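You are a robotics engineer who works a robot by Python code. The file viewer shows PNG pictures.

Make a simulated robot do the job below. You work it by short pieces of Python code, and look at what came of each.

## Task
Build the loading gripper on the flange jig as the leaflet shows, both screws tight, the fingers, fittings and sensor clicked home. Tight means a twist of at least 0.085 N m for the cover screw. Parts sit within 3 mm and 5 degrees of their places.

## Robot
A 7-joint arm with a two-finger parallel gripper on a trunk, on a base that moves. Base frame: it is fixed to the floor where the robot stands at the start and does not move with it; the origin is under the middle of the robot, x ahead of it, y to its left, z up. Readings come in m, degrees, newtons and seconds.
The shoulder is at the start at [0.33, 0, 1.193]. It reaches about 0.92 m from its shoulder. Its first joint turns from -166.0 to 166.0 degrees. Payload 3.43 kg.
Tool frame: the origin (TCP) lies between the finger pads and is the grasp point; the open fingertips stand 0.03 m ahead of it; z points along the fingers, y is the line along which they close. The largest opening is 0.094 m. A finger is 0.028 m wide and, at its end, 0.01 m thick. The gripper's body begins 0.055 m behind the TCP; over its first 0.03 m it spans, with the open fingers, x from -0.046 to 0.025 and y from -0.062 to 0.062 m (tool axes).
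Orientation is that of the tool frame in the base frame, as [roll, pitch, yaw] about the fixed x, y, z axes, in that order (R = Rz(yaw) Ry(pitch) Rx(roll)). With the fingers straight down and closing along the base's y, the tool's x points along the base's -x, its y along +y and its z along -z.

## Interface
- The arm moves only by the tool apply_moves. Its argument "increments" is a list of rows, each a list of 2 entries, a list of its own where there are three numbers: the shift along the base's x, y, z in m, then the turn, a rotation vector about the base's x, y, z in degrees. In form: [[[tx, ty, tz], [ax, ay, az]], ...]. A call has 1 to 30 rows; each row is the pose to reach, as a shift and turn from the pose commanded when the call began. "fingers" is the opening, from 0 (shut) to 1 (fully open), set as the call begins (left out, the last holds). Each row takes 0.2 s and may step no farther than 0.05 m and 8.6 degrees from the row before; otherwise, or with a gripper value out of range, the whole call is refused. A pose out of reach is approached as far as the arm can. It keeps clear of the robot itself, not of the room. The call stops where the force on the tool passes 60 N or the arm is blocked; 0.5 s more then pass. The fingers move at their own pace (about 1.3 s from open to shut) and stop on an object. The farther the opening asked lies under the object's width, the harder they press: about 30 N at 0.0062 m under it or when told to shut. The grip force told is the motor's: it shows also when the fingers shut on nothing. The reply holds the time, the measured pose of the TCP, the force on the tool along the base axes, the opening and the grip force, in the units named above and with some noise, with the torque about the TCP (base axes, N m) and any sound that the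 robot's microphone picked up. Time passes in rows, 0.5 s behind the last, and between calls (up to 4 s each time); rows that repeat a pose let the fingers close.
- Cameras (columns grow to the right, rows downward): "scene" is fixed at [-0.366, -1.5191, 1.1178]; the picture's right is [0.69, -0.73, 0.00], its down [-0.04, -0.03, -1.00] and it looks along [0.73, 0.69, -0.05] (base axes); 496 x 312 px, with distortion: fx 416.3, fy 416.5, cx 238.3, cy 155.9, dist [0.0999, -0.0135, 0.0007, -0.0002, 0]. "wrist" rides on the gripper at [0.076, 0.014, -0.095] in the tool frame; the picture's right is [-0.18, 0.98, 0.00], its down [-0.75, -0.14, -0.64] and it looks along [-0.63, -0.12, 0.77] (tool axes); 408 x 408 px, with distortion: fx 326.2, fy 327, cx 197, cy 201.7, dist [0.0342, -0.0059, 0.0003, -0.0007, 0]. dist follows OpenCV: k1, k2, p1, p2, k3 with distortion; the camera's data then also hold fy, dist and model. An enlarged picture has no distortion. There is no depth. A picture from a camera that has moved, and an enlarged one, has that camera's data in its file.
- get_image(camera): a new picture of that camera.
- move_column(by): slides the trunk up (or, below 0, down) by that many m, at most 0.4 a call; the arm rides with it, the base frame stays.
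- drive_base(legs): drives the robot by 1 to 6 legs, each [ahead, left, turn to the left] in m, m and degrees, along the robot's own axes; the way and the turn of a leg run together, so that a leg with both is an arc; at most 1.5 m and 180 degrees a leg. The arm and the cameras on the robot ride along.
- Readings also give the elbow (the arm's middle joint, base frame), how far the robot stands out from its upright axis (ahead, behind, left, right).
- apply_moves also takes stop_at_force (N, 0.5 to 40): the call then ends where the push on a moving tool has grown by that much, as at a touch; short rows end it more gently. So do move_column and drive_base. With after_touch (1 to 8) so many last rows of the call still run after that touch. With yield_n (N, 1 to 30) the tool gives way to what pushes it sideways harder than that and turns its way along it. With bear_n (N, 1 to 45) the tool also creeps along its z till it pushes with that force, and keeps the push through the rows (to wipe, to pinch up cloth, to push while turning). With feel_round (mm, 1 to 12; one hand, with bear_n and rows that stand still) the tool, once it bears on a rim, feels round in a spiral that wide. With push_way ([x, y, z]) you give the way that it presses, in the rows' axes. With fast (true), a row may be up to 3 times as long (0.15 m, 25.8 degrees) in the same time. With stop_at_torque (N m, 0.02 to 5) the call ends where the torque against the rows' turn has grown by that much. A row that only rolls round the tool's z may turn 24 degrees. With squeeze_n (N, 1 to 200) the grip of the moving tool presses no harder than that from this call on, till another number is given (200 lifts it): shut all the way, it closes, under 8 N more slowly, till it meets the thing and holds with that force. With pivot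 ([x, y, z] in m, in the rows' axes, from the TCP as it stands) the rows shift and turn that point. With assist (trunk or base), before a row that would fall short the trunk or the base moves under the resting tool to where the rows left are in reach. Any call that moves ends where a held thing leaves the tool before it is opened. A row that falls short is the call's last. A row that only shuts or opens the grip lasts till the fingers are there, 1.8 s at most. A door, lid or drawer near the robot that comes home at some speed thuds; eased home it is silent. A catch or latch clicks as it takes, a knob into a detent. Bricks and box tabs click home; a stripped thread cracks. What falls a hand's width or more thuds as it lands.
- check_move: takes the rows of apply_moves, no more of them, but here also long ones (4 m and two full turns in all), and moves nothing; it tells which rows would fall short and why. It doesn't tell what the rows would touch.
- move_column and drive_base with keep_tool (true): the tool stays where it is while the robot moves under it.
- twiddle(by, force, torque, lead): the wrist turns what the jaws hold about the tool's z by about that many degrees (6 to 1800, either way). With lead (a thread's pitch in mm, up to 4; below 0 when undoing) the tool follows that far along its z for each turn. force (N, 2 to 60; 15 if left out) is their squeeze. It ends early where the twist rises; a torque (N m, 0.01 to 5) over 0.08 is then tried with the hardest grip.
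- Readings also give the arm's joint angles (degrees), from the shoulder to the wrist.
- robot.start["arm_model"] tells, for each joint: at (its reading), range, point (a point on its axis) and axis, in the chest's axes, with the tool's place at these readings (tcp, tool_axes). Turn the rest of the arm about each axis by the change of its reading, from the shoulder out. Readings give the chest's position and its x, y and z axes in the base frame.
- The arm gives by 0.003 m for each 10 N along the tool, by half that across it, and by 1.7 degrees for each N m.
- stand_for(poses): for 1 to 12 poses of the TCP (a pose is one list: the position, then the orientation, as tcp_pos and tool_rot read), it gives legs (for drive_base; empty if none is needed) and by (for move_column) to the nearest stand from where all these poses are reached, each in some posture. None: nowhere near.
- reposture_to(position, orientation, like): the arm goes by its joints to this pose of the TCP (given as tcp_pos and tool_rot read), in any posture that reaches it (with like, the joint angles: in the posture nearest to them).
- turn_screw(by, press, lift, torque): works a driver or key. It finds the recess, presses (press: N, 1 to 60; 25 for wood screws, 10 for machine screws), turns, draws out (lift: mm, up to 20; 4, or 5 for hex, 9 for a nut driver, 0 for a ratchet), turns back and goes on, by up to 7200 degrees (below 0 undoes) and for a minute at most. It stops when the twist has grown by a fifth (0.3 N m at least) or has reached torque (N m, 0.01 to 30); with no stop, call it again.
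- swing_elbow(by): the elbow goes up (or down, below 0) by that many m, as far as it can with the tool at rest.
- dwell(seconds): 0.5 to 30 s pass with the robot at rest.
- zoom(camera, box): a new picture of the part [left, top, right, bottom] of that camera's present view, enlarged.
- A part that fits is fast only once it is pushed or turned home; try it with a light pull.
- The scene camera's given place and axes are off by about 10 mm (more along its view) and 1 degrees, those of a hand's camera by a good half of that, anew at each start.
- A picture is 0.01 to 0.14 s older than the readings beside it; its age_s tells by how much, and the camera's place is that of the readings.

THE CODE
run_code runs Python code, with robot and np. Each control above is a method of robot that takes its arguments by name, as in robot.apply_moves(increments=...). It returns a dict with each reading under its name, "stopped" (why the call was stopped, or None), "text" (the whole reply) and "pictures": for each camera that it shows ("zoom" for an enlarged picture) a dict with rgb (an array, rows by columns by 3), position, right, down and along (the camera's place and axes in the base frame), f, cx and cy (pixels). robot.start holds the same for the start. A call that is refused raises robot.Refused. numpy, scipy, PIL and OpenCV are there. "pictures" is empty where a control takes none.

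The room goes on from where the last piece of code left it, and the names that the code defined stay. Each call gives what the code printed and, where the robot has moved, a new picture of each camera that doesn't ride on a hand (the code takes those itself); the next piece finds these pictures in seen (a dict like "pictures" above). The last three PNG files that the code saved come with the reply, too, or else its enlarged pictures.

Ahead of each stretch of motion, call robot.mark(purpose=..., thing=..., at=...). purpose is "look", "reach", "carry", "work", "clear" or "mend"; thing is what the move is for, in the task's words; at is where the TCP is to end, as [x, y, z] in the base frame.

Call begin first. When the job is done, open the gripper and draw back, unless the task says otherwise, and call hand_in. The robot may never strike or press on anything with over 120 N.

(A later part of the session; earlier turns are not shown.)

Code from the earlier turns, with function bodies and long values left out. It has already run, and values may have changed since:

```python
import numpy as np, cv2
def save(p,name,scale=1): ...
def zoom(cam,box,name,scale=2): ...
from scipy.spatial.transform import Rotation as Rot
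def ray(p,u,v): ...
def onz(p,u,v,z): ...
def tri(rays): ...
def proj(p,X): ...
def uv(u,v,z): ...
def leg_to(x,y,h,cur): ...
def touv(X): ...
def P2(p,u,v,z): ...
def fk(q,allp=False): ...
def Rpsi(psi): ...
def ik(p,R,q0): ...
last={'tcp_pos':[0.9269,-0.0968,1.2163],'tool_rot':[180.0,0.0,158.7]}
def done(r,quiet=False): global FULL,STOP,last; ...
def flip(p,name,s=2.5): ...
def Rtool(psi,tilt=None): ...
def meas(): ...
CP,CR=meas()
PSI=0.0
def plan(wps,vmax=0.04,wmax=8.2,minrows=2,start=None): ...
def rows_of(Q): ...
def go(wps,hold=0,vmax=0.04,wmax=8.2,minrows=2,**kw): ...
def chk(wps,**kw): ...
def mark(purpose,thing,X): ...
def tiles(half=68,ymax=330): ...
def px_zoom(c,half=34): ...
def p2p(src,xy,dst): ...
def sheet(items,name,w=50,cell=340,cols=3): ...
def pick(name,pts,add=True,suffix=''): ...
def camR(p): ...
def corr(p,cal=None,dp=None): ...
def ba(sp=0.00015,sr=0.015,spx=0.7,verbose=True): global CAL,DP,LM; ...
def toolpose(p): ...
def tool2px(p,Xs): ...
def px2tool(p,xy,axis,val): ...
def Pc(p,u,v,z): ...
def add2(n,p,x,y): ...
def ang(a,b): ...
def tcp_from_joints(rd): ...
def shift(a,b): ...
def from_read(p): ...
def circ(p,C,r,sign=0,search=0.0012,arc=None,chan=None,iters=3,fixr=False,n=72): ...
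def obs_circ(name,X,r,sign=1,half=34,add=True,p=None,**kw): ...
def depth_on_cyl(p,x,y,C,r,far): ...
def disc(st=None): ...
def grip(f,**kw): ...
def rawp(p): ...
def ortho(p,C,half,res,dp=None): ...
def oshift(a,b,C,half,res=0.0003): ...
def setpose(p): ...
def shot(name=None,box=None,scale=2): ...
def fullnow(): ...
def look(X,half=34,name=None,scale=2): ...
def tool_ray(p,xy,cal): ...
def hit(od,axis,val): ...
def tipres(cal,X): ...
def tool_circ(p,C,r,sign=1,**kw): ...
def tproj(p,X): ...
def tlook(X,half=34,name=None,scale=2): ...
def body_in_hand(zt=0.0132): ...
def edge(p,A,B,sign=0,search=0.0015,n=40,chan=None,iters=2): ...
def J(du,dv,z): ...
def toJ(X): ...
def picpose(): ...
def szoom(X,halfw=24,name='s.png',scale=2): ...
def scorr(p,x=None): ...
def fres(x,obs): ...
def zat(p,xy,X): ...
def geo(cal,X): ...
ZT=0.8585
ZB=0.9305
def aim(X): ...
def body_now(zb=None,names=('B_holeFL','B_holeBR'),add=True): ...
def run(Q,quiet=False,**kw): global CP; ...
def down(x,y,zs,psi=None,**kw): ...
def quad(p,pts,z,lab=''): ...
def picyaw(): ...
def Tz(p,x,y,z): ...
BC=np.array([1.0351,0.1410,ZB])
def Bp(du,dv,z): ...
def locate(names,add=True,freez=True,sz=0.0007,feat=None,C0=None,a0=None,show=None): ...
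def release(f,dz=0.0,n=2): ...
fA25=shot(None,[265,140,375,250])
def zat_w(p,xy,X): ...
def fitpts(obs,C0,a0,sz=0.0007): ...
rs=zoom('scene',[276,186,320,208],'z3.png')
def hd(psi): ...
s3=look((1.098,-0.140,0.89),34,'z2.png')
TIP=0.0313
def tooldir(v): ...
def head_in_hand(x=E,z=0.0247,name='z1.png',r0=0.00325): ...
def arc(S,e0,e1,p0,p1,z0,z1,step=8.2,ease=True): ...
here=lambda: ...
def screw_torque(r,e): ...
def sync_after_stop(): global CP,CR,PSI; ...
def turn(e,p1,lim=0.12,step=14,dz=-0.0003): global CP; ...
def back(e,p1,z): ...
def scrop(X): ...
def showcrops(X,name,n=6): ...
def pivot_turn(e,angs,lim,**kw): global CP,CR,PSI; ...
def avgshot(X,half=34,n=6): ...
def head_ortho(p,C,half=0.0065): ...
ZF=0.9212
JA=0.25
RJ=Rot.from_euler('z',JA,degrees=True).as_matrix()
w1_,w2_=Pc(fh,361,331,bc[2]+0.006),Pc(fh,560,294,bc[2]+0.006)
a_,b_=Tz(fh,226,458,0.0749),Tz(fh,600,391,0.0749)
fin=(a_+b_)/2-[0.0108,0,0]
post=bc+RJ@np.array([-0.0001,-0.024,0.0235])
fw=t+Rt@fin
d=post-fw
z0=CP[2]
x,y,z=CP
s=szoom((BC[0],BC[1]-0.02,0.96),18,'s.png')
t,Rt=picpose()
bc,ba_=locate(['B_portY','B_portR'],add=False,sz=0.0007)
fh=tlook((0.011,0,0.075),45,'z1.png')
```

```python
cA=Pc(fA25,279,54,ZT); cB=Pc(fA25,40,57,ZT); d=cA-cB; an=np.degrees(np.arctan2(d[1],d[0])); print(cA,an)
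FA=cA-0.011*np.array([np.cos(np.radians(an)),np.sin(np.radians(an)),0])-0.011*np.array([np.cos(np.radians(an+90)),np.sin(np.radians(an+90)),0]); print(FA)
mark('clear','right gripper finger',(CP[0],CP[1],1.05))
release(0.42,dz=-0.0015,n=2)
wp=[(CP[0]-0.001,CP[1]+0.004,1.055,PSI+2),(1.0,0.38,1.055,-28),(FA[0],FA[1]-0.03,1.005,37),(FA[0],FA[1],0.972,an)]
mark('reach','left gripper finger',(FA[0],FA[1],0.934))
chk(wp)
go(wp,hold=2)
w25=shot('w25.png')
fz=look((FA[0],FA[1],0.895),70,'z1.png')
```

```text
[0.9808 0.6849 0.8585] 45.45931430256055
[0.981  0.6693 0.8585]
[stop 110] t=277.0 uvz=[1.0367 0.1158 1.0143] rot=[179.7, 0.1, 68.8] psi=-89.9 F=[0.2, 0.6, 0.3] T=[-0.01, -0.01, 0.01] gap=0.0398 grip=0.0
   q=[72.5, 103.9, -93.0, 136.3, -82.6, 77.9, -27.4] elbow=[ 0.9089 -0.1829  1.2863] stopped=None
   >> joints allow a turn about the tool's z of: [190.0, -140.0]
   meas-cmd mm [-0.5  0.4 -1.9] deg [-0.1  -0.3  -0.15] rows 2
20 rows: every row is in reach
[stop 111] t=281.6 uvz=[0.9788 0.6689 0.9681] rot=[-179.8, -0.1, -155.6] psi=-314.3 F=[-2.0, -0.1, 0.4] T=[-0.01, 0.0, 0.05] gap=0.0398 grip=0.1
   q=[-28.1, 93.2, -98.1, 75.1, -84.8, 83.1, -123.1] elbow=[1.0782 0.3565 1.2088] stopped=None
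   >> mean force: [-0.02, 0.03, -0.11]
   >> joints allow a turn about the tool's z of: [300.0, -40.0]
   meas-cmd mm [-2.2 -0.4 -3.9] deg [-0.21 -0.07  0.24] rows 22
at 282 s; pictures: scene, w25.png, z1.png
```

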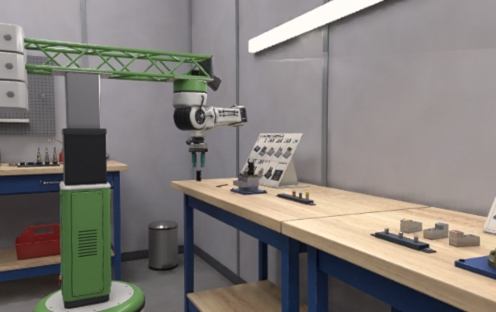

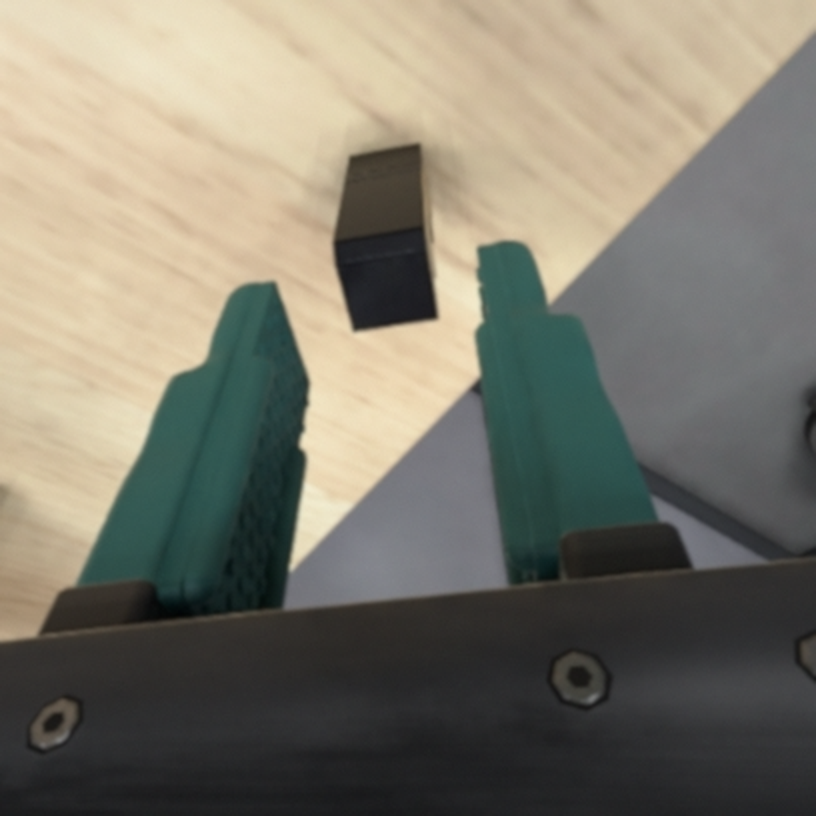

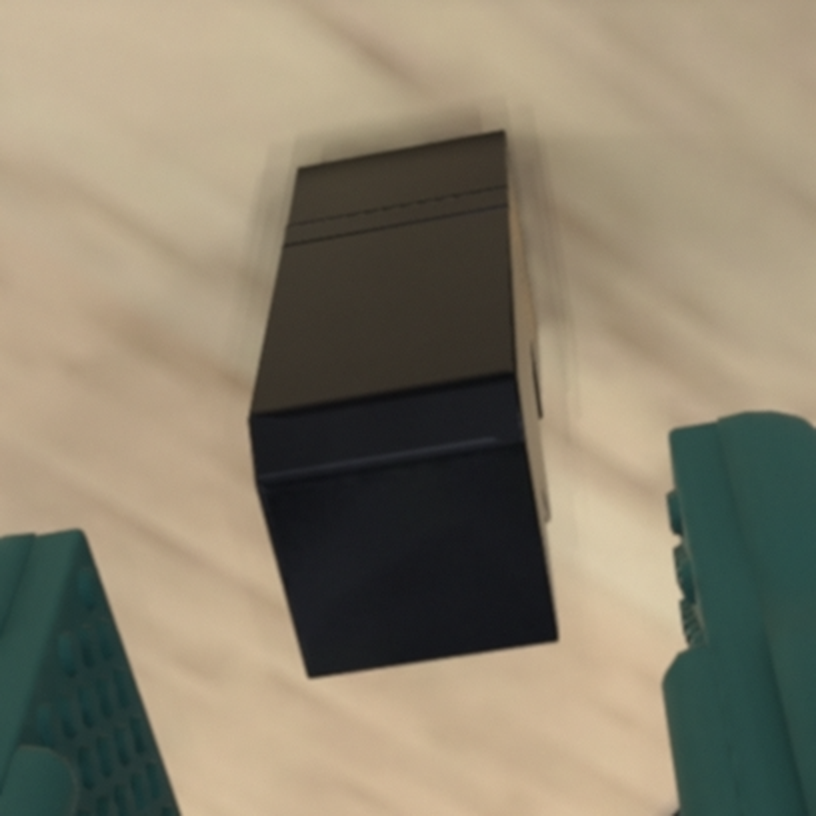

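```python
a_,b_=Pc(fz,298,168,ZT),Pc(fz,505,129,ZT); d=b_-a_; an=np.degrees(np.arctan2(d[1],d[0]))+90; print(a_,b_,np.linalg.norm(d),an)
nv=np.array([np.cos(np.radians(an)),np.sin(np.radians(an)),0]); c=(a_+b_)/2-0.0108*nv; print(c)
a2,b2=Pc(fz,308,679,0.9205),Pc(fz,559,639,0.9205); d2=b2-a2; print((a2+b2)/2+0.0108*nv,np.linalg.norm(d2),np.degrees(np.arctan2(d2[1],d2[0]))+90,picyaw())
dy=((an-picyaw()+180)%360)-180
T=aim((c[0],c[1],ZF-0.019+TIP)); ps=PSI+dy
mark('reach','left gripper finger',T)
go([(T[0],T[1],T[2]+0.015,ps),(T[0],T[1],T[2],ps)],vmax=0.015,fingers=0.38)
grip(0.0)
tg=picpose()[0]; print(tg)
fh=tlook((0.011,0,0.06),60,'z1.png')
```

```text
[0.9805 0.6541 0.8585] [0.965  0.6693 0.8585] 0.021692322608843944 225.74721880995952
[0.9803 0.6694 0.8585]
[0.9809 0.67   0.9205] 0.02174017336297459 226.212389749279 -134.30987201921985
[stop 112] t=282.8 uvz=[0.9807 0.6686 0.9326] rot=[-179.8, -0.1, -155.6] psi=-314.3 F=[1.1, 0.7, -0.1] T=[0.02, 0.01, 0.01] gap=0.0358 grip=0.2
   q=[-28.4, 90.3, -100.1, 74.0, -86.9, 80.6, -123.6] elbow=[1.0763 0.3577 1.1944] stopped=None
   >> joints allow a turn about the tool's z of: [300.0, -40.0]
   meas-cmd mm [-1.9 -1.1 -4. ] deg [-0.21 -0.07  0.18] rows 5
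[stop 113] t=283.8 uvz=[0.9824 0.6707 0.9341] rot=[-179.8, -0.1, -155.6] psi=-314.3 F=[-1.0, -0.5, 1.0] T=[-0.02, 0.02, 0.0] gap=0.0219 grip=29.6
   q=[-28.4, 90.4, -100.0, 73.9, -86.8, 80.7, -123.6] elbow=[1.0743 0.3579 1.1933] stopped=None
   >> mean force: [-0.11, -0.1, 0.36]
   >> joints allow a turn about the tool's z of: [300.0, -40.0]
   meas-cmd mm [-0.3  1.  -2.5] deg [-0.21 -0.07  0.18] rows 1
[0.9811 0.6698 0.9337]
at 284 s; pictures: scene, z1.png
```

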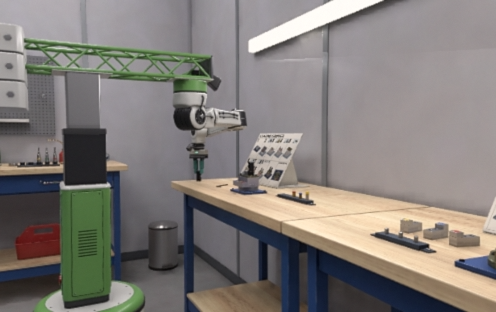

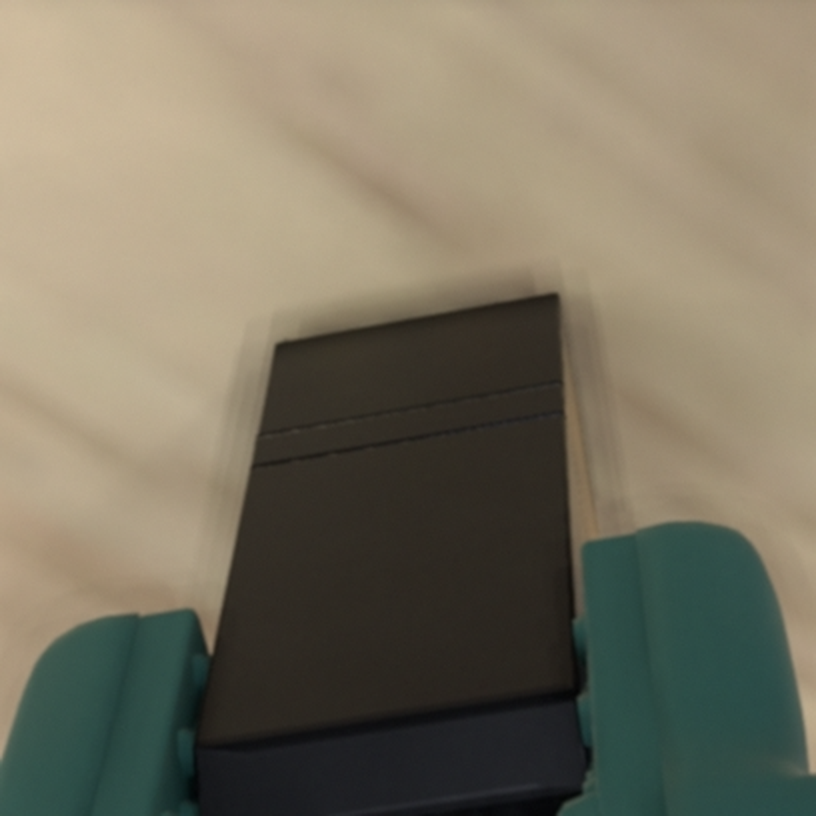

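```python
a_,b_=Tz(fh,275,343,0.0752),Tz(fh,559,293,0.0752); print(a_*1000,b_*1000,np.linalg.norm(a_-b_))
fin=(a_+b_)/2-[0.0108,0,0]; print(fin)
H=Bp(0,0.024,1.036)
wp=[(CP[0],CP[1]-0.006,0.99,PSI-3),(1.0,0.44,1.05,-22),(H[0]-0.003,H[1]+0.03,1.055,-84),(H[0]+0.0015,H[1]-fin[0],1.039,-90+JA)]
mark('carry','left gripper finger',(H[0],H[1],1.013))
go(wp,hold=2)
w24=shot('w24.png'); fh=tlook((0.011,0,0.075),45,'z1.png')
s=szoom((BC[0],BC[1]+0.01,0.96),18,'s.png')
```

```text
[ 11.3601 -10.6955  75.2   ] [11.2536 11.0785 75.2   ] 0.021774203614503596
[0.0005 0.0002 0.0752]
[stop 114] t=288.3 uvz=[1.0358 0.1654 1.0383] rot=[-179.7, -0.2, 69.2] psi=-89.5 F=[0.0, -0.1, -1.9] T=[0.01, 0.07, -0.04] gap=0.0219 grip=29.5
   q=[63.2, 106.7, -90.6, 136.0, -78.4, 77.7, -19.0] elbow=[ 0.9586 -0.1481  1.3049] stopped=None
   >> mean force: [-0.25, -0.09, -1.89]
   >> joints allow a turn about the tool's z of: [100.0, -150.0]
   meas-cmd mm [-0.7  0.9 -0.7] deg [0.2  0.3  0.25] rows 22
at 288 s; pictures: scene, w24.png, z1.png, s.png
```

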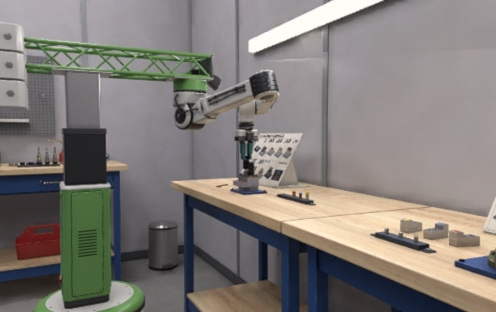

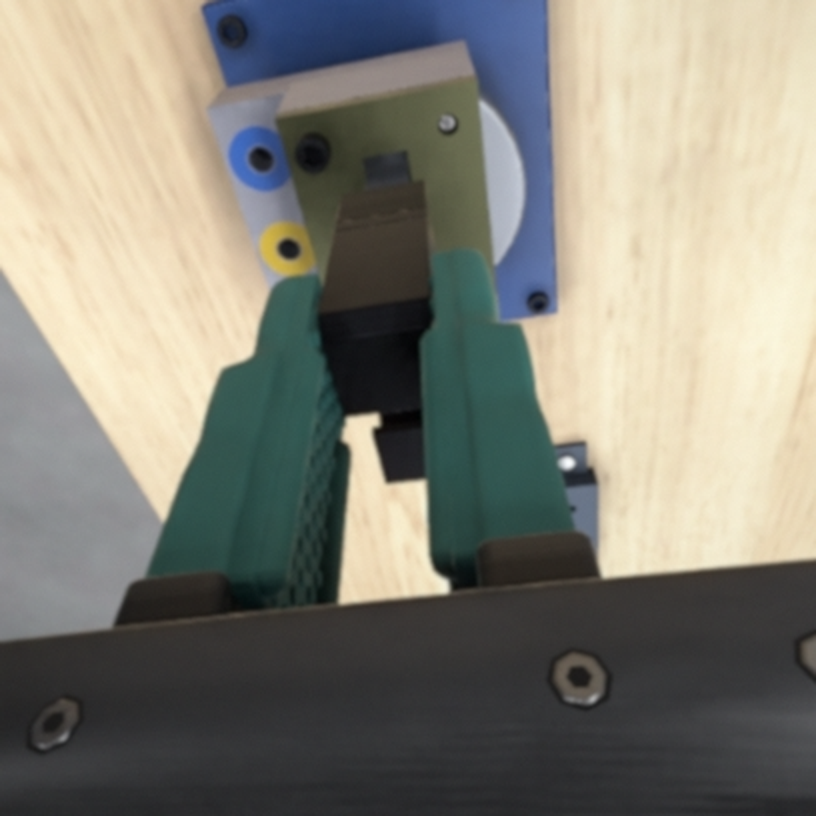

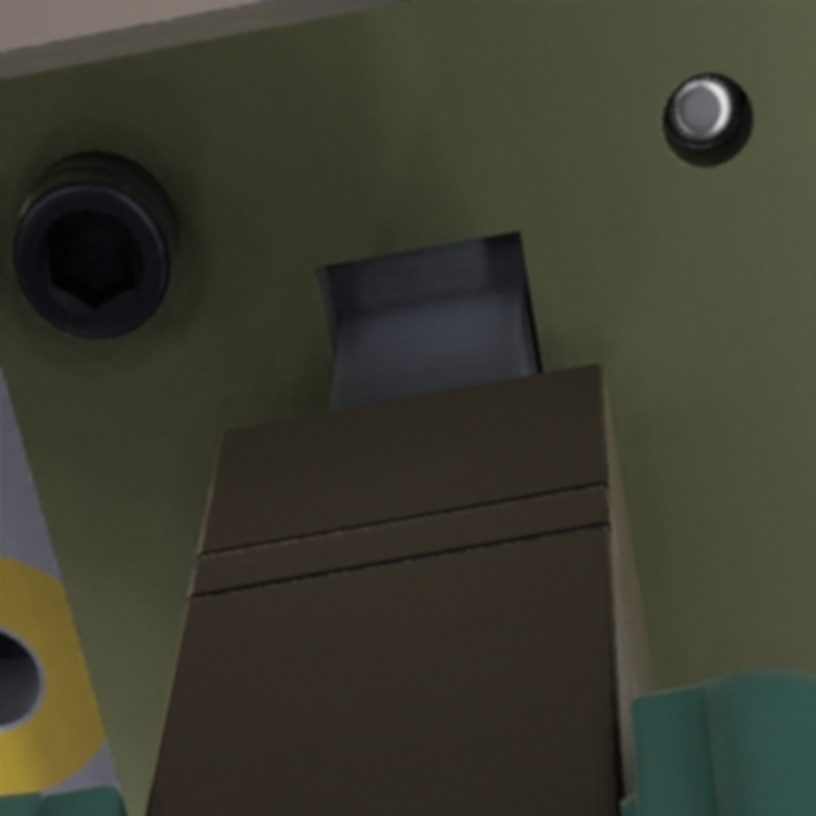

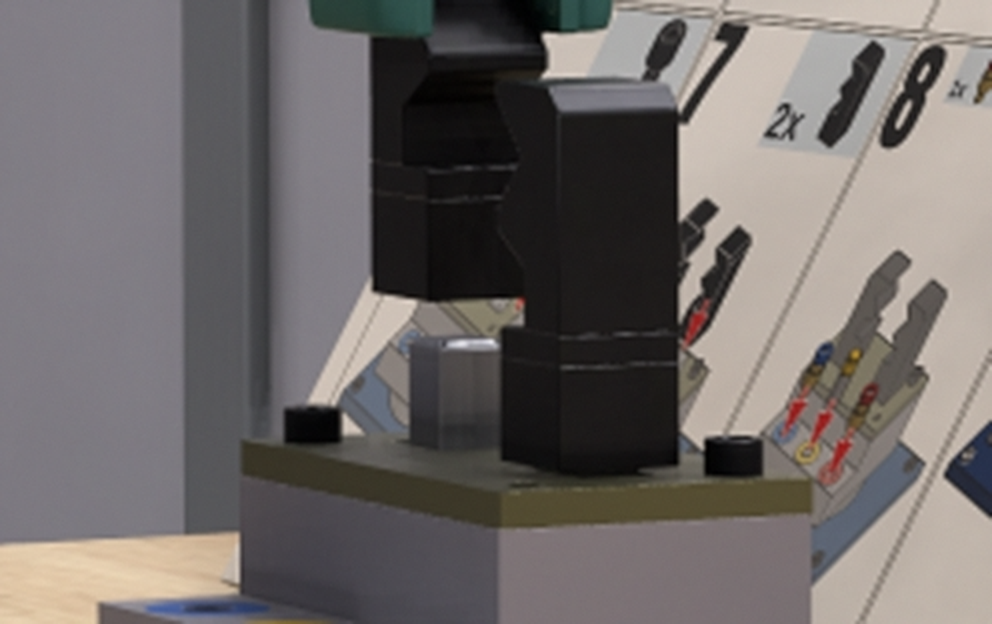

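```python
t,Rt=picpose()
bc,ba_=locate(['B_portB','B_portY'],add=False,sz=0.0007)
print('window edge',(Pc(fh,316,267,bc[2]+0.006)-bc)*1000,(Pc(fh,520,232,bc[2]+0.006)-bc)*1000,'post foot',(Pc(fh,341,320,bc[2]-0.0005)-bc)*1000,(Pc(fh,519,289,bc[2]-0.0005)-bc)*1000)
a_,b_=Tz(fh,224,432,0.0752),Tz(fh,600,364,0.0752); print(a_*1000,b_*1000); fin=(a_+b_)/2-[0.0108,0,0]
post=bc+RJ@np.array([-0.0002,0.0239,0.0235]); fw=t+Rt@fin; d=post-fw; print('post',post,'finger',fw,d*1000,picyaw(),ba_)
print('scene: finger left edge',zat(s,(372,290),fw+[-0.0108,0.0108,0]),'post left edge',zat(s,(410,400),post+[-0.006,0.006,0]))
```

```text
B_portB: [0.9921 0.1725 0.9105] d=[-0.82 -0.34] r=4.20 e=0.014
  B_portY: [0.9923 0.1404 0.9105] d=[-0.82 -0.42] r=4.20 e=0.014
  located [1.0343 0.1407 0.9307] yaw 0.26 res px [ 0.   0.1 -0.  -0.2]
window edge [-6.248 35.274  6.   ] [ 6.846  35.2014  6.    ] post foot [-6.1635 29.466  -0.5   ] [ 5.7969 29.4573 -0.5   ]
[ 11.3407 -10.6539  75.2   ] [11.3362 10.9892 75.2   ]
post [1.034  0.1646 0.9542] finger [1.0351 0.1653 0.962 ] [-1.0791 -0.7379 -7.8044] 90.46383815285823 0.2597864714076888
scene: finger left edge (np.float64(0.9621), 0.42) post left edge (np.float64(0.944), 1.0)
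at 288 s; pictures: 505_zoom.png, 506_zoom.png
```

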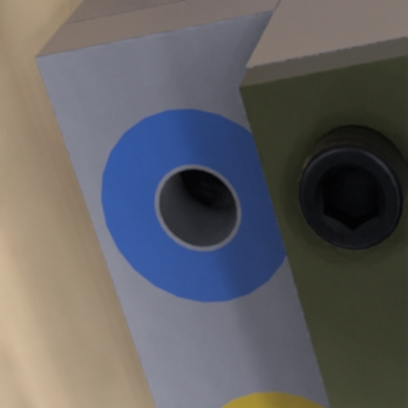

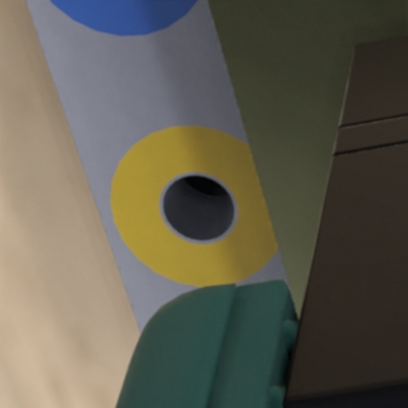

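```python
x,y,z0=CP[0]-0.00085,CP[1]-0.0009,CP[2]
mark('carry','left gripper finger',(x,y+0.002,z0-0.025))
Q=[[x,y+dy,z0-dz,PSI-0.15,0,0,0] for dz,dy in [(0.002,0),(0.005,0),(0.008,0),(0.011,0),(0.014,0.0004),(0.017,0.0013),(0.020,0.0021),(0.023,0.0023),(0.026,0.0023),(0.029,0.0023)]]
r=run(Q,stop_at_force=8)
print(picpose()[0], t[2]-picpose()[0][2])
t,Rt=picpose(); bc,ba_=locate(['B_portB'],add=False,sz=0.0003)
fh=tlook((0.011,0,0.075),45,'z1.png')
print('finger foot rel. body',RJ.T@(t+Rt@fin-bc)*1000)
s=szoom((BC[0],BC[1]+0.01,0.96),18,'s.png')
```

```text
[stop 115] t=290.9 uvz=[1.0356 0.1667 1.0134] rot=[-179.7, 0.0, 68.7] psi=-90.0 F=[0.5, -0.2, -1.2] T=[-0.01, -0.01, -0.01] gap=0.0219 grip=29.9
   q=[61.8, 104.9, -94.3, 136.5, -82.4, 76.3, -16.8] elbow=[ 0.9711 -0.1508  1.2928] stopped=stopped in row 10: the force on the tool changed by as much as was asked; the commanded pose now lies on the row's line, as far along as the tool got
   >> joints allow a turn about the tool's z of: [180.0, -150.0]
   >> heard: snap
   >> stopped in row 10: the force on the tool changed by as much as was asked; the commanded pose now lies on the row's line, as far along as the tool got
   meas-cmd mm [-0.   0.8  3.4] deg [-0.   0.3 -0.1] rows 10
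[1.0352 0.1662 1.0132] 0.02404318252175397
  B_portB: [0.9929 0.1726 0.9105] d=[-0.04 -0.2 ] r=4.21 e=0.014
  located [1.0351 0.1408 0.9305] yaw 0.25 res px [-0. -0.]
finger foot rel. body [ 0.0593 25.9272  7.4759]
at 291 s; pictures: scene, z1.png, s.png
```

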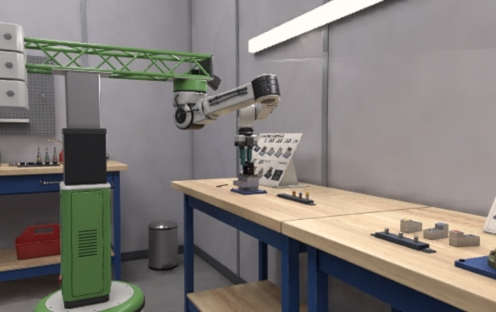

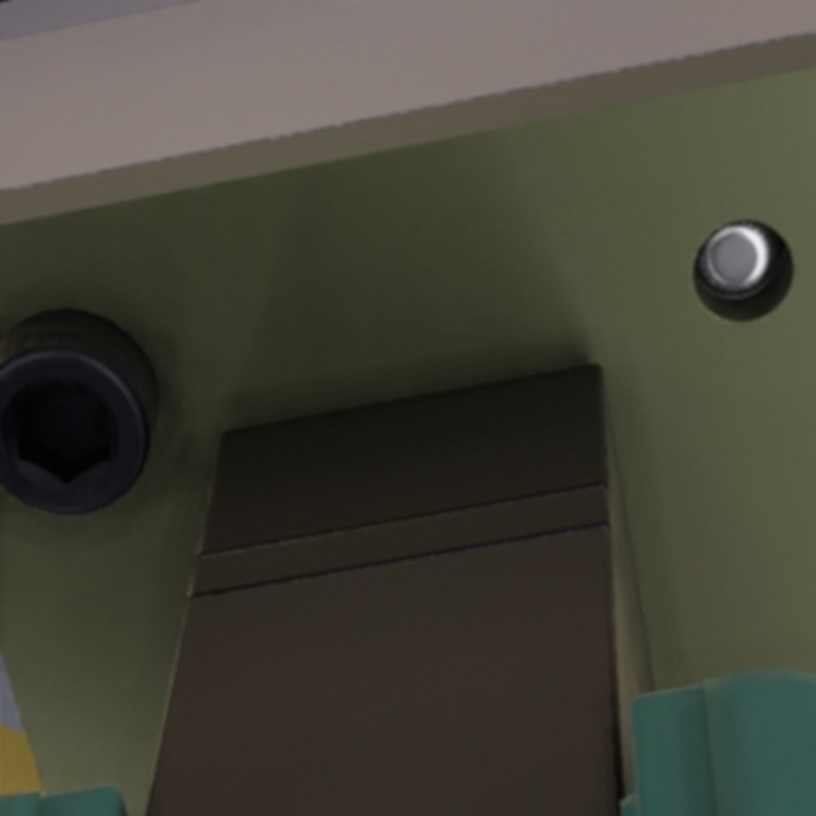

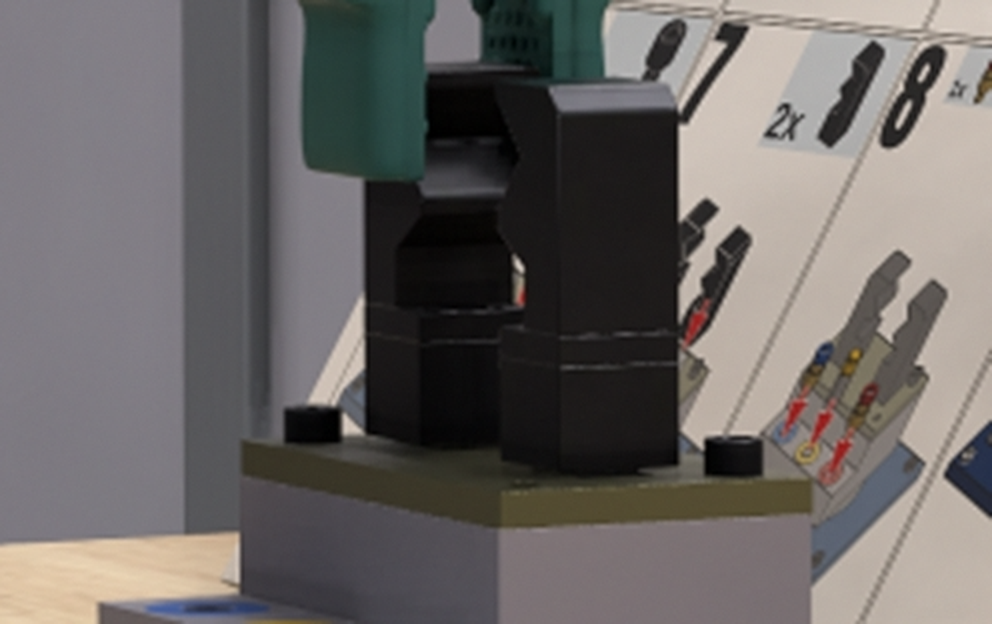

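```python
x,y,z=CP
mark('work','left gripper finger',CP)
r=run([[x,y,z+0.0012,PSI,0,0,0]]+[[x,y,z+0.0024,PSI,0,0,0]]*3)
mark('clear','left gripper finger',(CP[0],CP[1],1.05))
release(0.40,dz=-0.0016,n=2)
RED=touv(tri([ray(corr(s3),391/2-.25,528/2-.25),ray(scorr(rs),405/2-.25,186/2-.25)])[0]); print('red',RED,Pc(s3,391,528,RED[2]))
print('heights red',[zat(rs,q,RED)[0] for q in [(405,186),(405,216),(405,249),(405,305)]])
BLU=RED+[0.0004,-0.04,0]; SEN=RED+[0.0008,-0.08,0]
print('blue',[zat(rs,q,BLU) for q in [(552,219),(552,341)]],'sensor',[zat(rs,q,SEN) for q in [(707,189),(707,248),(707,378)]])
for dv in (-0.032,0,0.032):
    P=Bp(-0.0465,dv,0.953); Q=np.array([[P[0],P[1],P[2],0.25,0,0,0]])
    print(robot.check_move(increments=rows_of(Q))['text'], ik(P-touv(np.array(last['chest position'])),Rpsi(0),np.array([62,98,-96,140,-88,78,-110.]))[0].round(0))
```

```text
[stop 116] t=291.8 uvz=[1.0337 0.1661 1.0143] rot=[-179.8, -0.1, 68.8] psi=-89.9 F=[0.9, -1.3, -8.3] T=[-0.01, -0.04, 0.05] gap=0.0219 grip=29.8
   q=[61.8, 105.0, -94.2, 136.7, -82.4, 76.3, -16.7] elbow=[ 0.9703 -0.1531  1.2924] stopped=None
   >> mean force: [0.52, -0.74, -9.32]
   >> joints allow a turn about the tool's z of: [170.0, -150.0]
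   meas-cmd mm [-2.   0.2 -2.2] deg [0.1 0.2 0. ] rows 4
[stop 117] t=292.6 uvz=[1.034  0.167  1.0134] rot=[-179.8, -0.1, 68.8] psi=-89.9 F=[-0.3, -0.3, -0.4] T=[0.0, 0.0, -0.04] gap=0.0377 grip=0.0
   q=[61.8, 105.0, -94.1, 136.6, -82.3, 76.4, -16.8] elbow=[ 0.9703 -0.1531  1.2924] stopped=None
   >> joints allow a turn about the tool's z of: [180.0, -150.0]
   meas-cmd mm [-1.7  1.1 -1.5] deg [0.1 0.2 0. ] rows 2
red [ 1.0981 -0.1444  0.8935] [ 1.0984 -0.1447  0.8935]
heights red [np.float64(0.8933), np.float64(0.8881), np.float64(0.8823), np.float64(0.8724)]
blue [(np.float64(0.8925), 3.09), (np.float64(0.8715), 3.2)] sensor [(np.float64(0.9026), 6.6), (np.float64(0.8927), 6.66), (np.float64(0.8708), 6.79)]
every row is in reach [  75.   98. -103.  144.  -96.   76. -111.]
every row is in reach [  57.  121. -119.  144.  -92.   49. -100.]
every row is in reach [  49.  121. -119.  144.  -92.   49.  -92.]
at 293 s; pictures: scene
```

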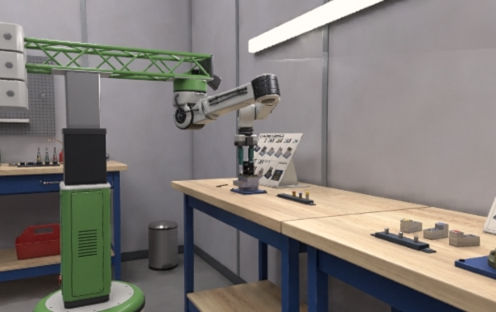

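```python
mark('clear','left gripper finger',(CP[0],CP[1],CP[2]+0.09))
z_before=meas()[0][2]
done(robot.move_column(by=0.09)); CP[2]+=meas()[0][2]-z_before
EF=-0.0045; ps=-60
H=RED-EF*hd(ps)
wp=[(1.06,0.03,1.06,-76),(H[0]+0.001,H[1]+0.02,0.975,-62),(H[0]+0.001,H[1],0.945,ps)]
mark('reach','red fitting',(H[0],H[1],0.915))
go(wp,hold=2,fingers=0.26)
w26=shot('w26.png')
fz=look(RED,34,'z1.png'); c,r_,e=circ(fz,RED,0.003,1,search=0.0015,chan=[1,0,0]); t,Rt=picpose(); print(c,r_,e,'in tool',Rt.T@(c-t)*1000)
```

```text
[stop 118] t=294.4 uvz=[1.0338 0.1658 1.1042] rot=[-179.8, -0.1, 68.8] psi=-89.9 F=[-0.3, 0.0, -0.3] T=[0.03, -0.01, -0.01] gap=0.0377 grip=0.1
   q=[61.8, 105.1, -94.1, 136.6, -82.1, 76.3, -16.9] elbow=[ 0.9694 -0.1478  1.3821] stopped=None
[stop 119] t=297.1 uvz=[ 1.0958 -0.1397  0.9437] rot=[-179.9, 0.0, 98.6] psi=-60.1 F=[0.1, 1.2, 0.1] T=[0.02, -0.02, 0.01] gap=0.0248 grip=0.2
   q=[90.2, 89.7, -111.9, 99.6, -94.1, 68.6, -109.7] elbow=[ 0.7979 -0.2212  1.272 ] stopped=None
   >> mean force: [-0.21, -0.36, -0.13]
   >> joints allow a turn about the tool's z of: [300.0, -60.0]
   meas-cmd mm [-1.   0.8 -1.3] deg [-0.05  0.09 -0.1 ] rows 13
[ 1.0979 -0.145   0.8935] 0.002964316832096071 3.3265236826979877e-06 in tool [-5.1498 -0.2985 49.8037]
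at 297 s; pictures: scene, w26.png, z1.png
```

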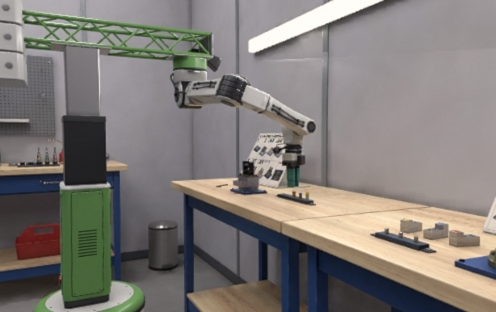

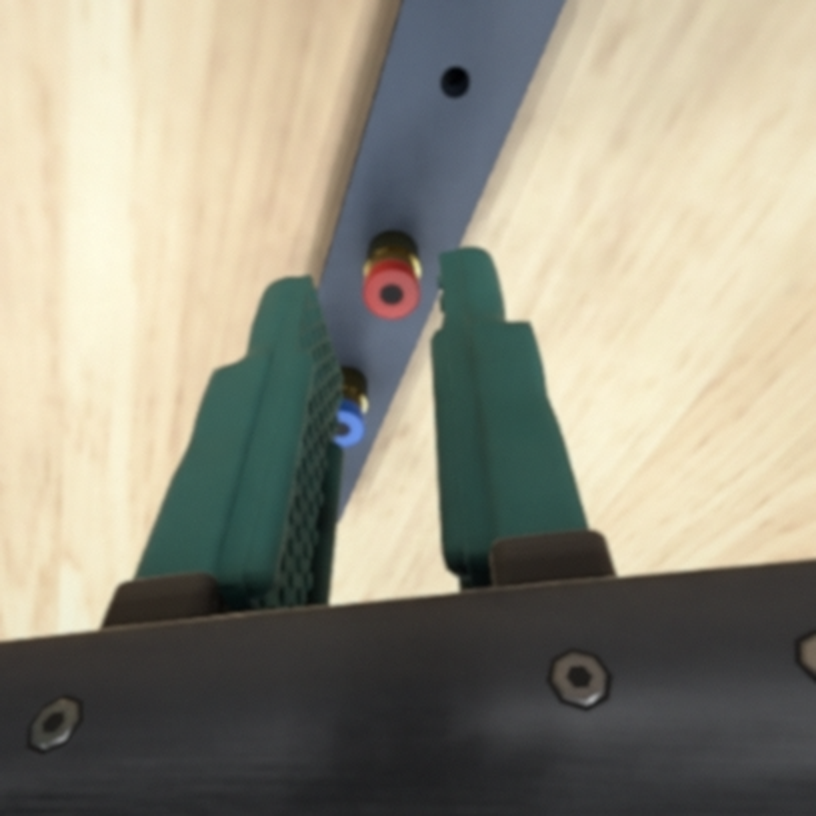

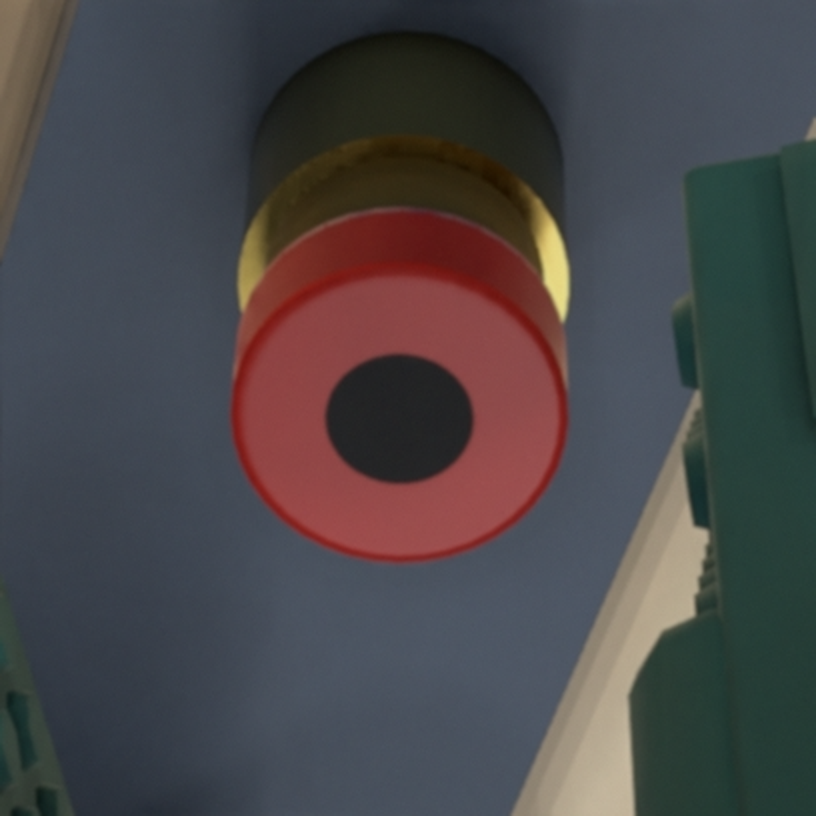

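```python
cb=circ(look(RED+[0.0004,-0.045,0],34),RED+[0.0004,-0.045,0],0.003,1,search=0.002,chan=[0,0,1],arc=(-90,100),fixr=True); print('blue',cb)
d=Rt@(Rt.T@(c-t)-[EF,0,0.0215]); T=CP+d
mark('reach','red fitting',T)
go([(T[0],T[1],T[2]+0.011,PSI),(T[0],T[1],T[2],PSI)],vmax=0.012,hold=1)
def top_in_hand(x,z,chan,name='z1.png',r0=0.003,**kw):
    p=tlook((x,0,z+0.008),40,name); c,r_,e=tool_circ(p,(x,0,z),r0,1,search=0.0015,chan=chan,**kw)
    print('top in tool',np.round(c*1000,2),'r',round(r_*1000,3),'e',round(e*1000,3)); return c,p
t,Rt=picpose(); c,p=top_in_hand(EF,t[2]-RED[2],[1,0,0])
```

```text
blue (array([ 1.0983, -0.1912,  0.8935]), 0.003, np.float64(1.1265779314323702e-05))
[stop 120] t=298.5 uvz=[ 1.0955 -0.141   0.915 ] rot=[-179.9, 0.0, 98.6] psi=-60.1 F=[0.3, 0.8, -0.4] T=[0.0, -0.01, -0.02] gap=0.0248 grip=0.0
   q=[89.4, 87.2, -114.0, 97.6, -96.3, 66.7, -109.9] elbow=[ 0.8059 -0.2188  1.2553] stopped=None
   >> joints allow a turn about the tool's z of: [300.0, -60.0]
   meas-cmd mm [-1.3  0.2 -1.7] deg [-0.05  0.09 -0.1 ] rows 6
top in tool [-5.08 -0.36 21.7 ] r 2.968 e 0.004
at 299 s; pictures: scene, z1.png
```

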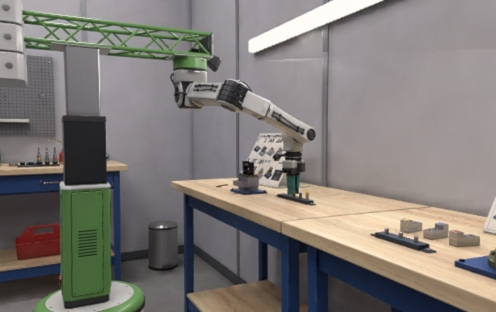

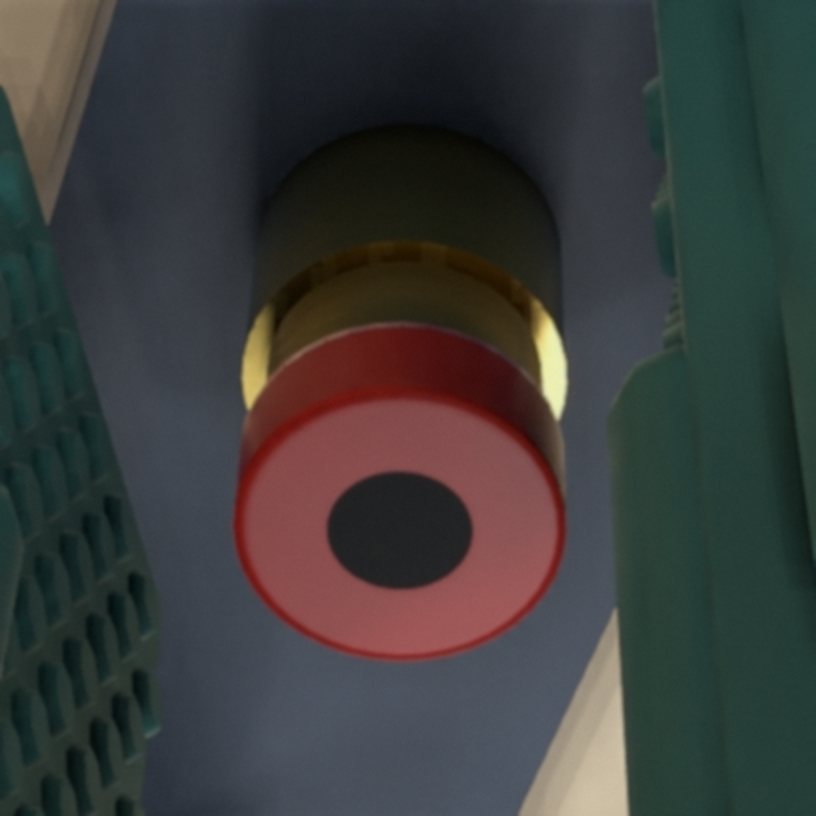

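```python
grip(0.0)
zin=picpose()[0][2]-RED[2]
c,p=top_in_hand(-0.005,zin,[1,0,0],name='z2.png',arc=(-150,60),fixr=True)
ZL=ZB-0.02
def carry_to_port(dv,x_in,hz,label):
    P=Bp(-0.042,dv,ZL); H=P-x_in*hd(JA)
    wp=[(CP[0],CP[1],CP[2]+0.028,PSI),(1.04,-0.06,hz+0.022,-35),(H[0]-0.006,0.06,hz+0.022,-6),(H[0]-0.001,H[1]-0.006,hz+0.016,JA),(H[0]+0.0008,H[1]-0.0004,hz,JA)]
    mark('carry',label,(H[0],H[1],hz-0.018)); go(wp,hold=2,vmax=0.034); return P
P=carry_to_port(-0.032,c[0],0.972,'red fitting')
w27=shot('w27.png'); ph=tlook((c[0],0,0.046),40,'z1.png')
s=szoom((P[0],P[1],0.94),22,'s.png')
```

```text
[stop 121] t=299.5 uvz=[ 1.0957 -0.141   0.9148] rot=[-179.9, 0.0, 98.6] psi=-60.1 F=[0.2, -0.2, -0.7] T=[0.02, 0.02, -0.01] gap=0.012 grip=30.3
   q=[89.4, 87.2, -114.0, 97.5, -96.3, 66.7, -109.9] elbow=[ 0.8059 -0.2188  1.2553] stopped=None
   >> mean force: [-0.02, 0.2, 0.14]
   >> joints allow a turn about the tool's z of: [300.0, -60.0]
   meas-cmd mm [-1.2  0.2 -1.9] deg [-0.05  0.09 -0.1 ] rows 1
top in tool [-4.88  0.74 21.5 ] r 3.0 e 0.204
[stop 122] t=302.5 uvz=[0.9882 0.1087 0.9688] rot=[180.0, -0.1, 159.1] psi=-359.6 F=[0.2, 0.1, -0.6] T=[0.02, 0.02, 0.04] gap=0.012 grip=29.6
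   q=[73.4, 88.7, -115.5, 139.7, -110.7, 74.9, -111.1] elbow=[ 0.9021 -0.1961  1.2743] stopped=None
   >> mean force: [-0.09, 0.42, -0.48]
   >> joints allow a turn about the tool's z of: [300.0, -80.0]
   meas-cmd mm [-0.9  0.3 -3.2] deg [-0.    0.1   0.15] rows 14
at 303 s; pictures: scene, w27.png, z1.png, s.png
```

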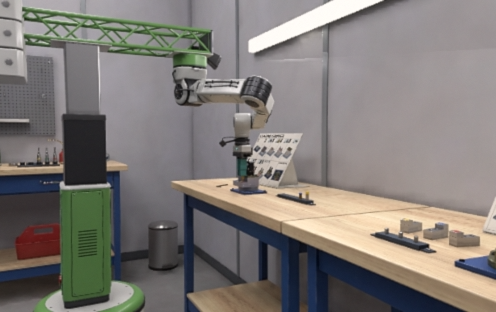

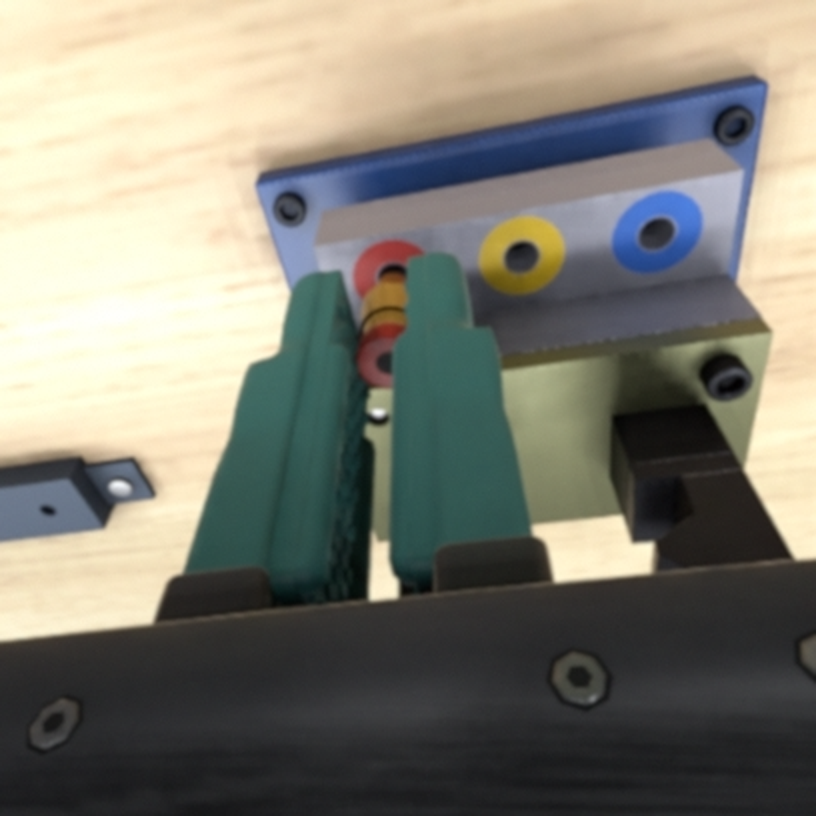

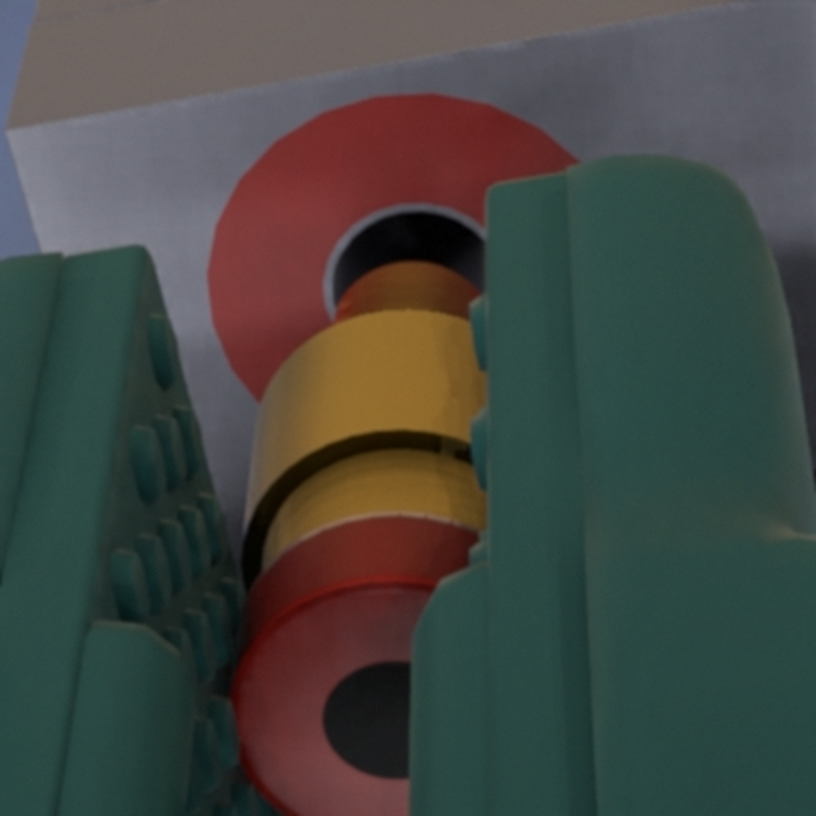

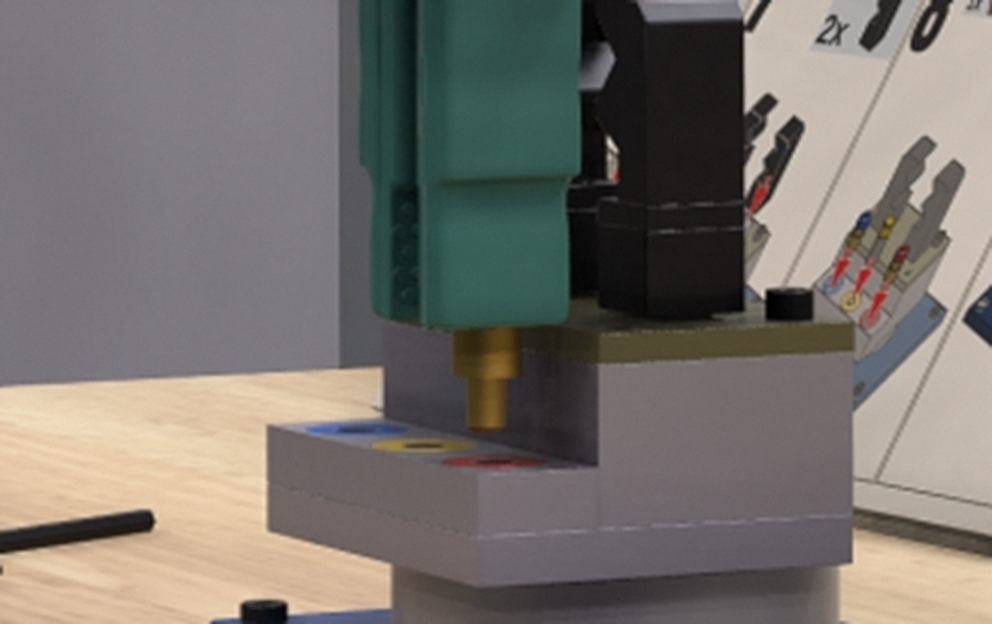

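```python
def port_delta(dv,others,ph,x_in,zbase,rb,s,tip_px,hole_px,tipedge,baseedge,rs_=0.004):
    t,Rt=picpose()
    if others:
        bc,ba_=locate(others,add=False,sz=0.001); port=bc+Rot.from_euler('z',ba_,degrees=True).apply([-0.042,dv,-0.02])
    else: port=Bp(-0.042,dv,ZL)
    C,r_,e=circ(ph,port,0.0042,1,search=0.0008,arc=(150,260),fixr=True); print('port',port,'by its rim',C,e)
    hole=Rt.T@((C+port)/2-t); print('port in tool',hole*1000)
    te=Tz(ph,*tipedge,zbase+0.0097); be=Tz(ph,*baseedge,zbase); print('tip centre x',(te[0]-rs_)*1000,'base centre x',(be[0]-rb)*1000)
    a,b=zat(s,tip_px,port),zat(s,hole_px,port); print('scene tip',a,'hole',b,'-> lateral',round(b[1]-a[1],2))
    d=Rt@((hole-np.array([(te[0]-rs_+be[0]-rb)/2,0,0]))*[1,1,0]); print('delta',d*1000,'lateral',d@np.array([0.85,-0.52,0])*1000,'gap',(hole[2]-zbase-0.0102)*1000)
    return d,hole[2]-zbase
c2_,r_,e=tool_circ(ph,(-0.005,0,0.0216),0.00297,1,search=0.001,chan=[1,0,0],arc=(20,190),fixr=True); print(c2_*1000,e)
d,dep=port_delta(-0.032,['B_portY','B_portB'],ph,-0.005,0.0426,0.007,s,(487,430),(493,462),(415,262),(405,310))
```

```text
[-5.0752 -0.2244 21.6   ] 3.9630914740987475e-06
  B_portY: [0.9929 0.1406 0.9105] d=[-0.21 -0.25] r=4.21 e=0.017
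  B_portB: [0.9925 0.1724 0.9105] d=[-0.45 -0.42] r=4.18 e=0.029
  located [1.0352 0.1411 0.9298] yaw 0.58 res px [-0.2 -0.3  0.2  0.3]
port [0.9935 0.1086 0.9098] by its rim [0.9935 0.1086 0.9098] 7.965748498965786e-06
port in tool [-5.8648  0.0574 59.0363]
tip centre x -4.873199070864306 base centre x -5.021131279379831
scene tip (np.float64(0.9165), -1.62) hole (np.float64(0.9103), -0.46) -> lateral 1.16
delta [ 0.9172  0.0636 -0.0015] lateral 0.7465673463614497 gap 6.236300891405554
at 303 s; pictures: 537_zoom.png, 538_zoom.png
```

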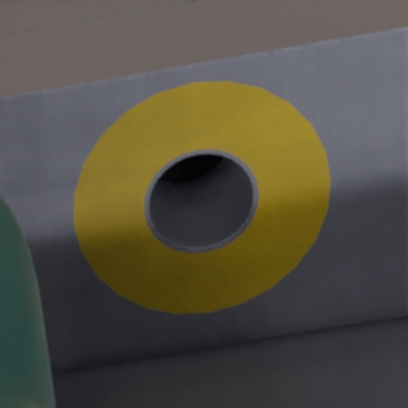

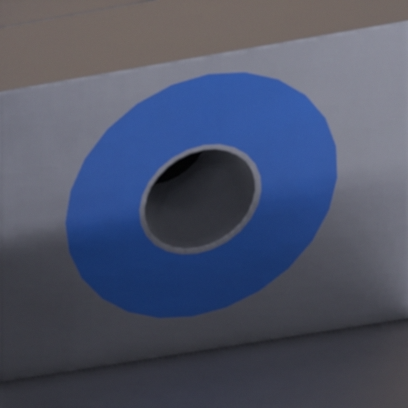

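```python
def press_in(dx,dy,dep,label,f=9):
    z0=CP[2]; t=picpose()[0]
    mark('work',label,(CP[0]+dx,CP[1]+dy,z0-dep))
    r=down(CP[0]+dx,CP[1]+dy,z0-np.array([0.0015,0.0035,0.006,0.009,0.012,dep-0.001,dep+0.002,dep+0.0045]),stop_at_force=f)
    print('went down',(t[2]-picpose()[0][2])*1000,'of',dep*1000); return r
r=press_in(0.00105,0.00015,dep,'red fitting')
ph=tlook((-0.005,0,0.04),40,'z1.png')
s=szoom((P[0],P[1],0.94),22,'s.png')
```

```text
[stop 123] t=304.9 uvz=[0.9893 0.1088 0.953 ] rot=[-179.9, -0.1, 159.1] psi=-359.6 F=[-0.5, 0.4, 0.5] T=[-0.05, 0.0, 0.0] gap=0.012 grip=30.4
   q=[72.8, 87.2, -117.9, 138.2, -113.3, 74.1, -111.0] elbow=[ 0.909  -0.1952  1.2643] stopped=stopped in row 8: the force on the tool changed by as much as was asked; the commanded pose now lies on the row's line, as far along as the tool got
   >> joints allow a turn about the tool's z of: [310.0, -90.0]
   >> heard: snap
   >> stopped in row 8: the force on the tool changed by as much as was asked; the commanded pose now lies on the row's line, as far along as the tool got
   meas-cmd mm [-0.9  0.2  1.9] deg [-0.1   0.1   0.15] rows 8
went down 15.569743615386322 of 16.436300891405555
at 305 s; pictures: scene, z1.png, s.png
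```

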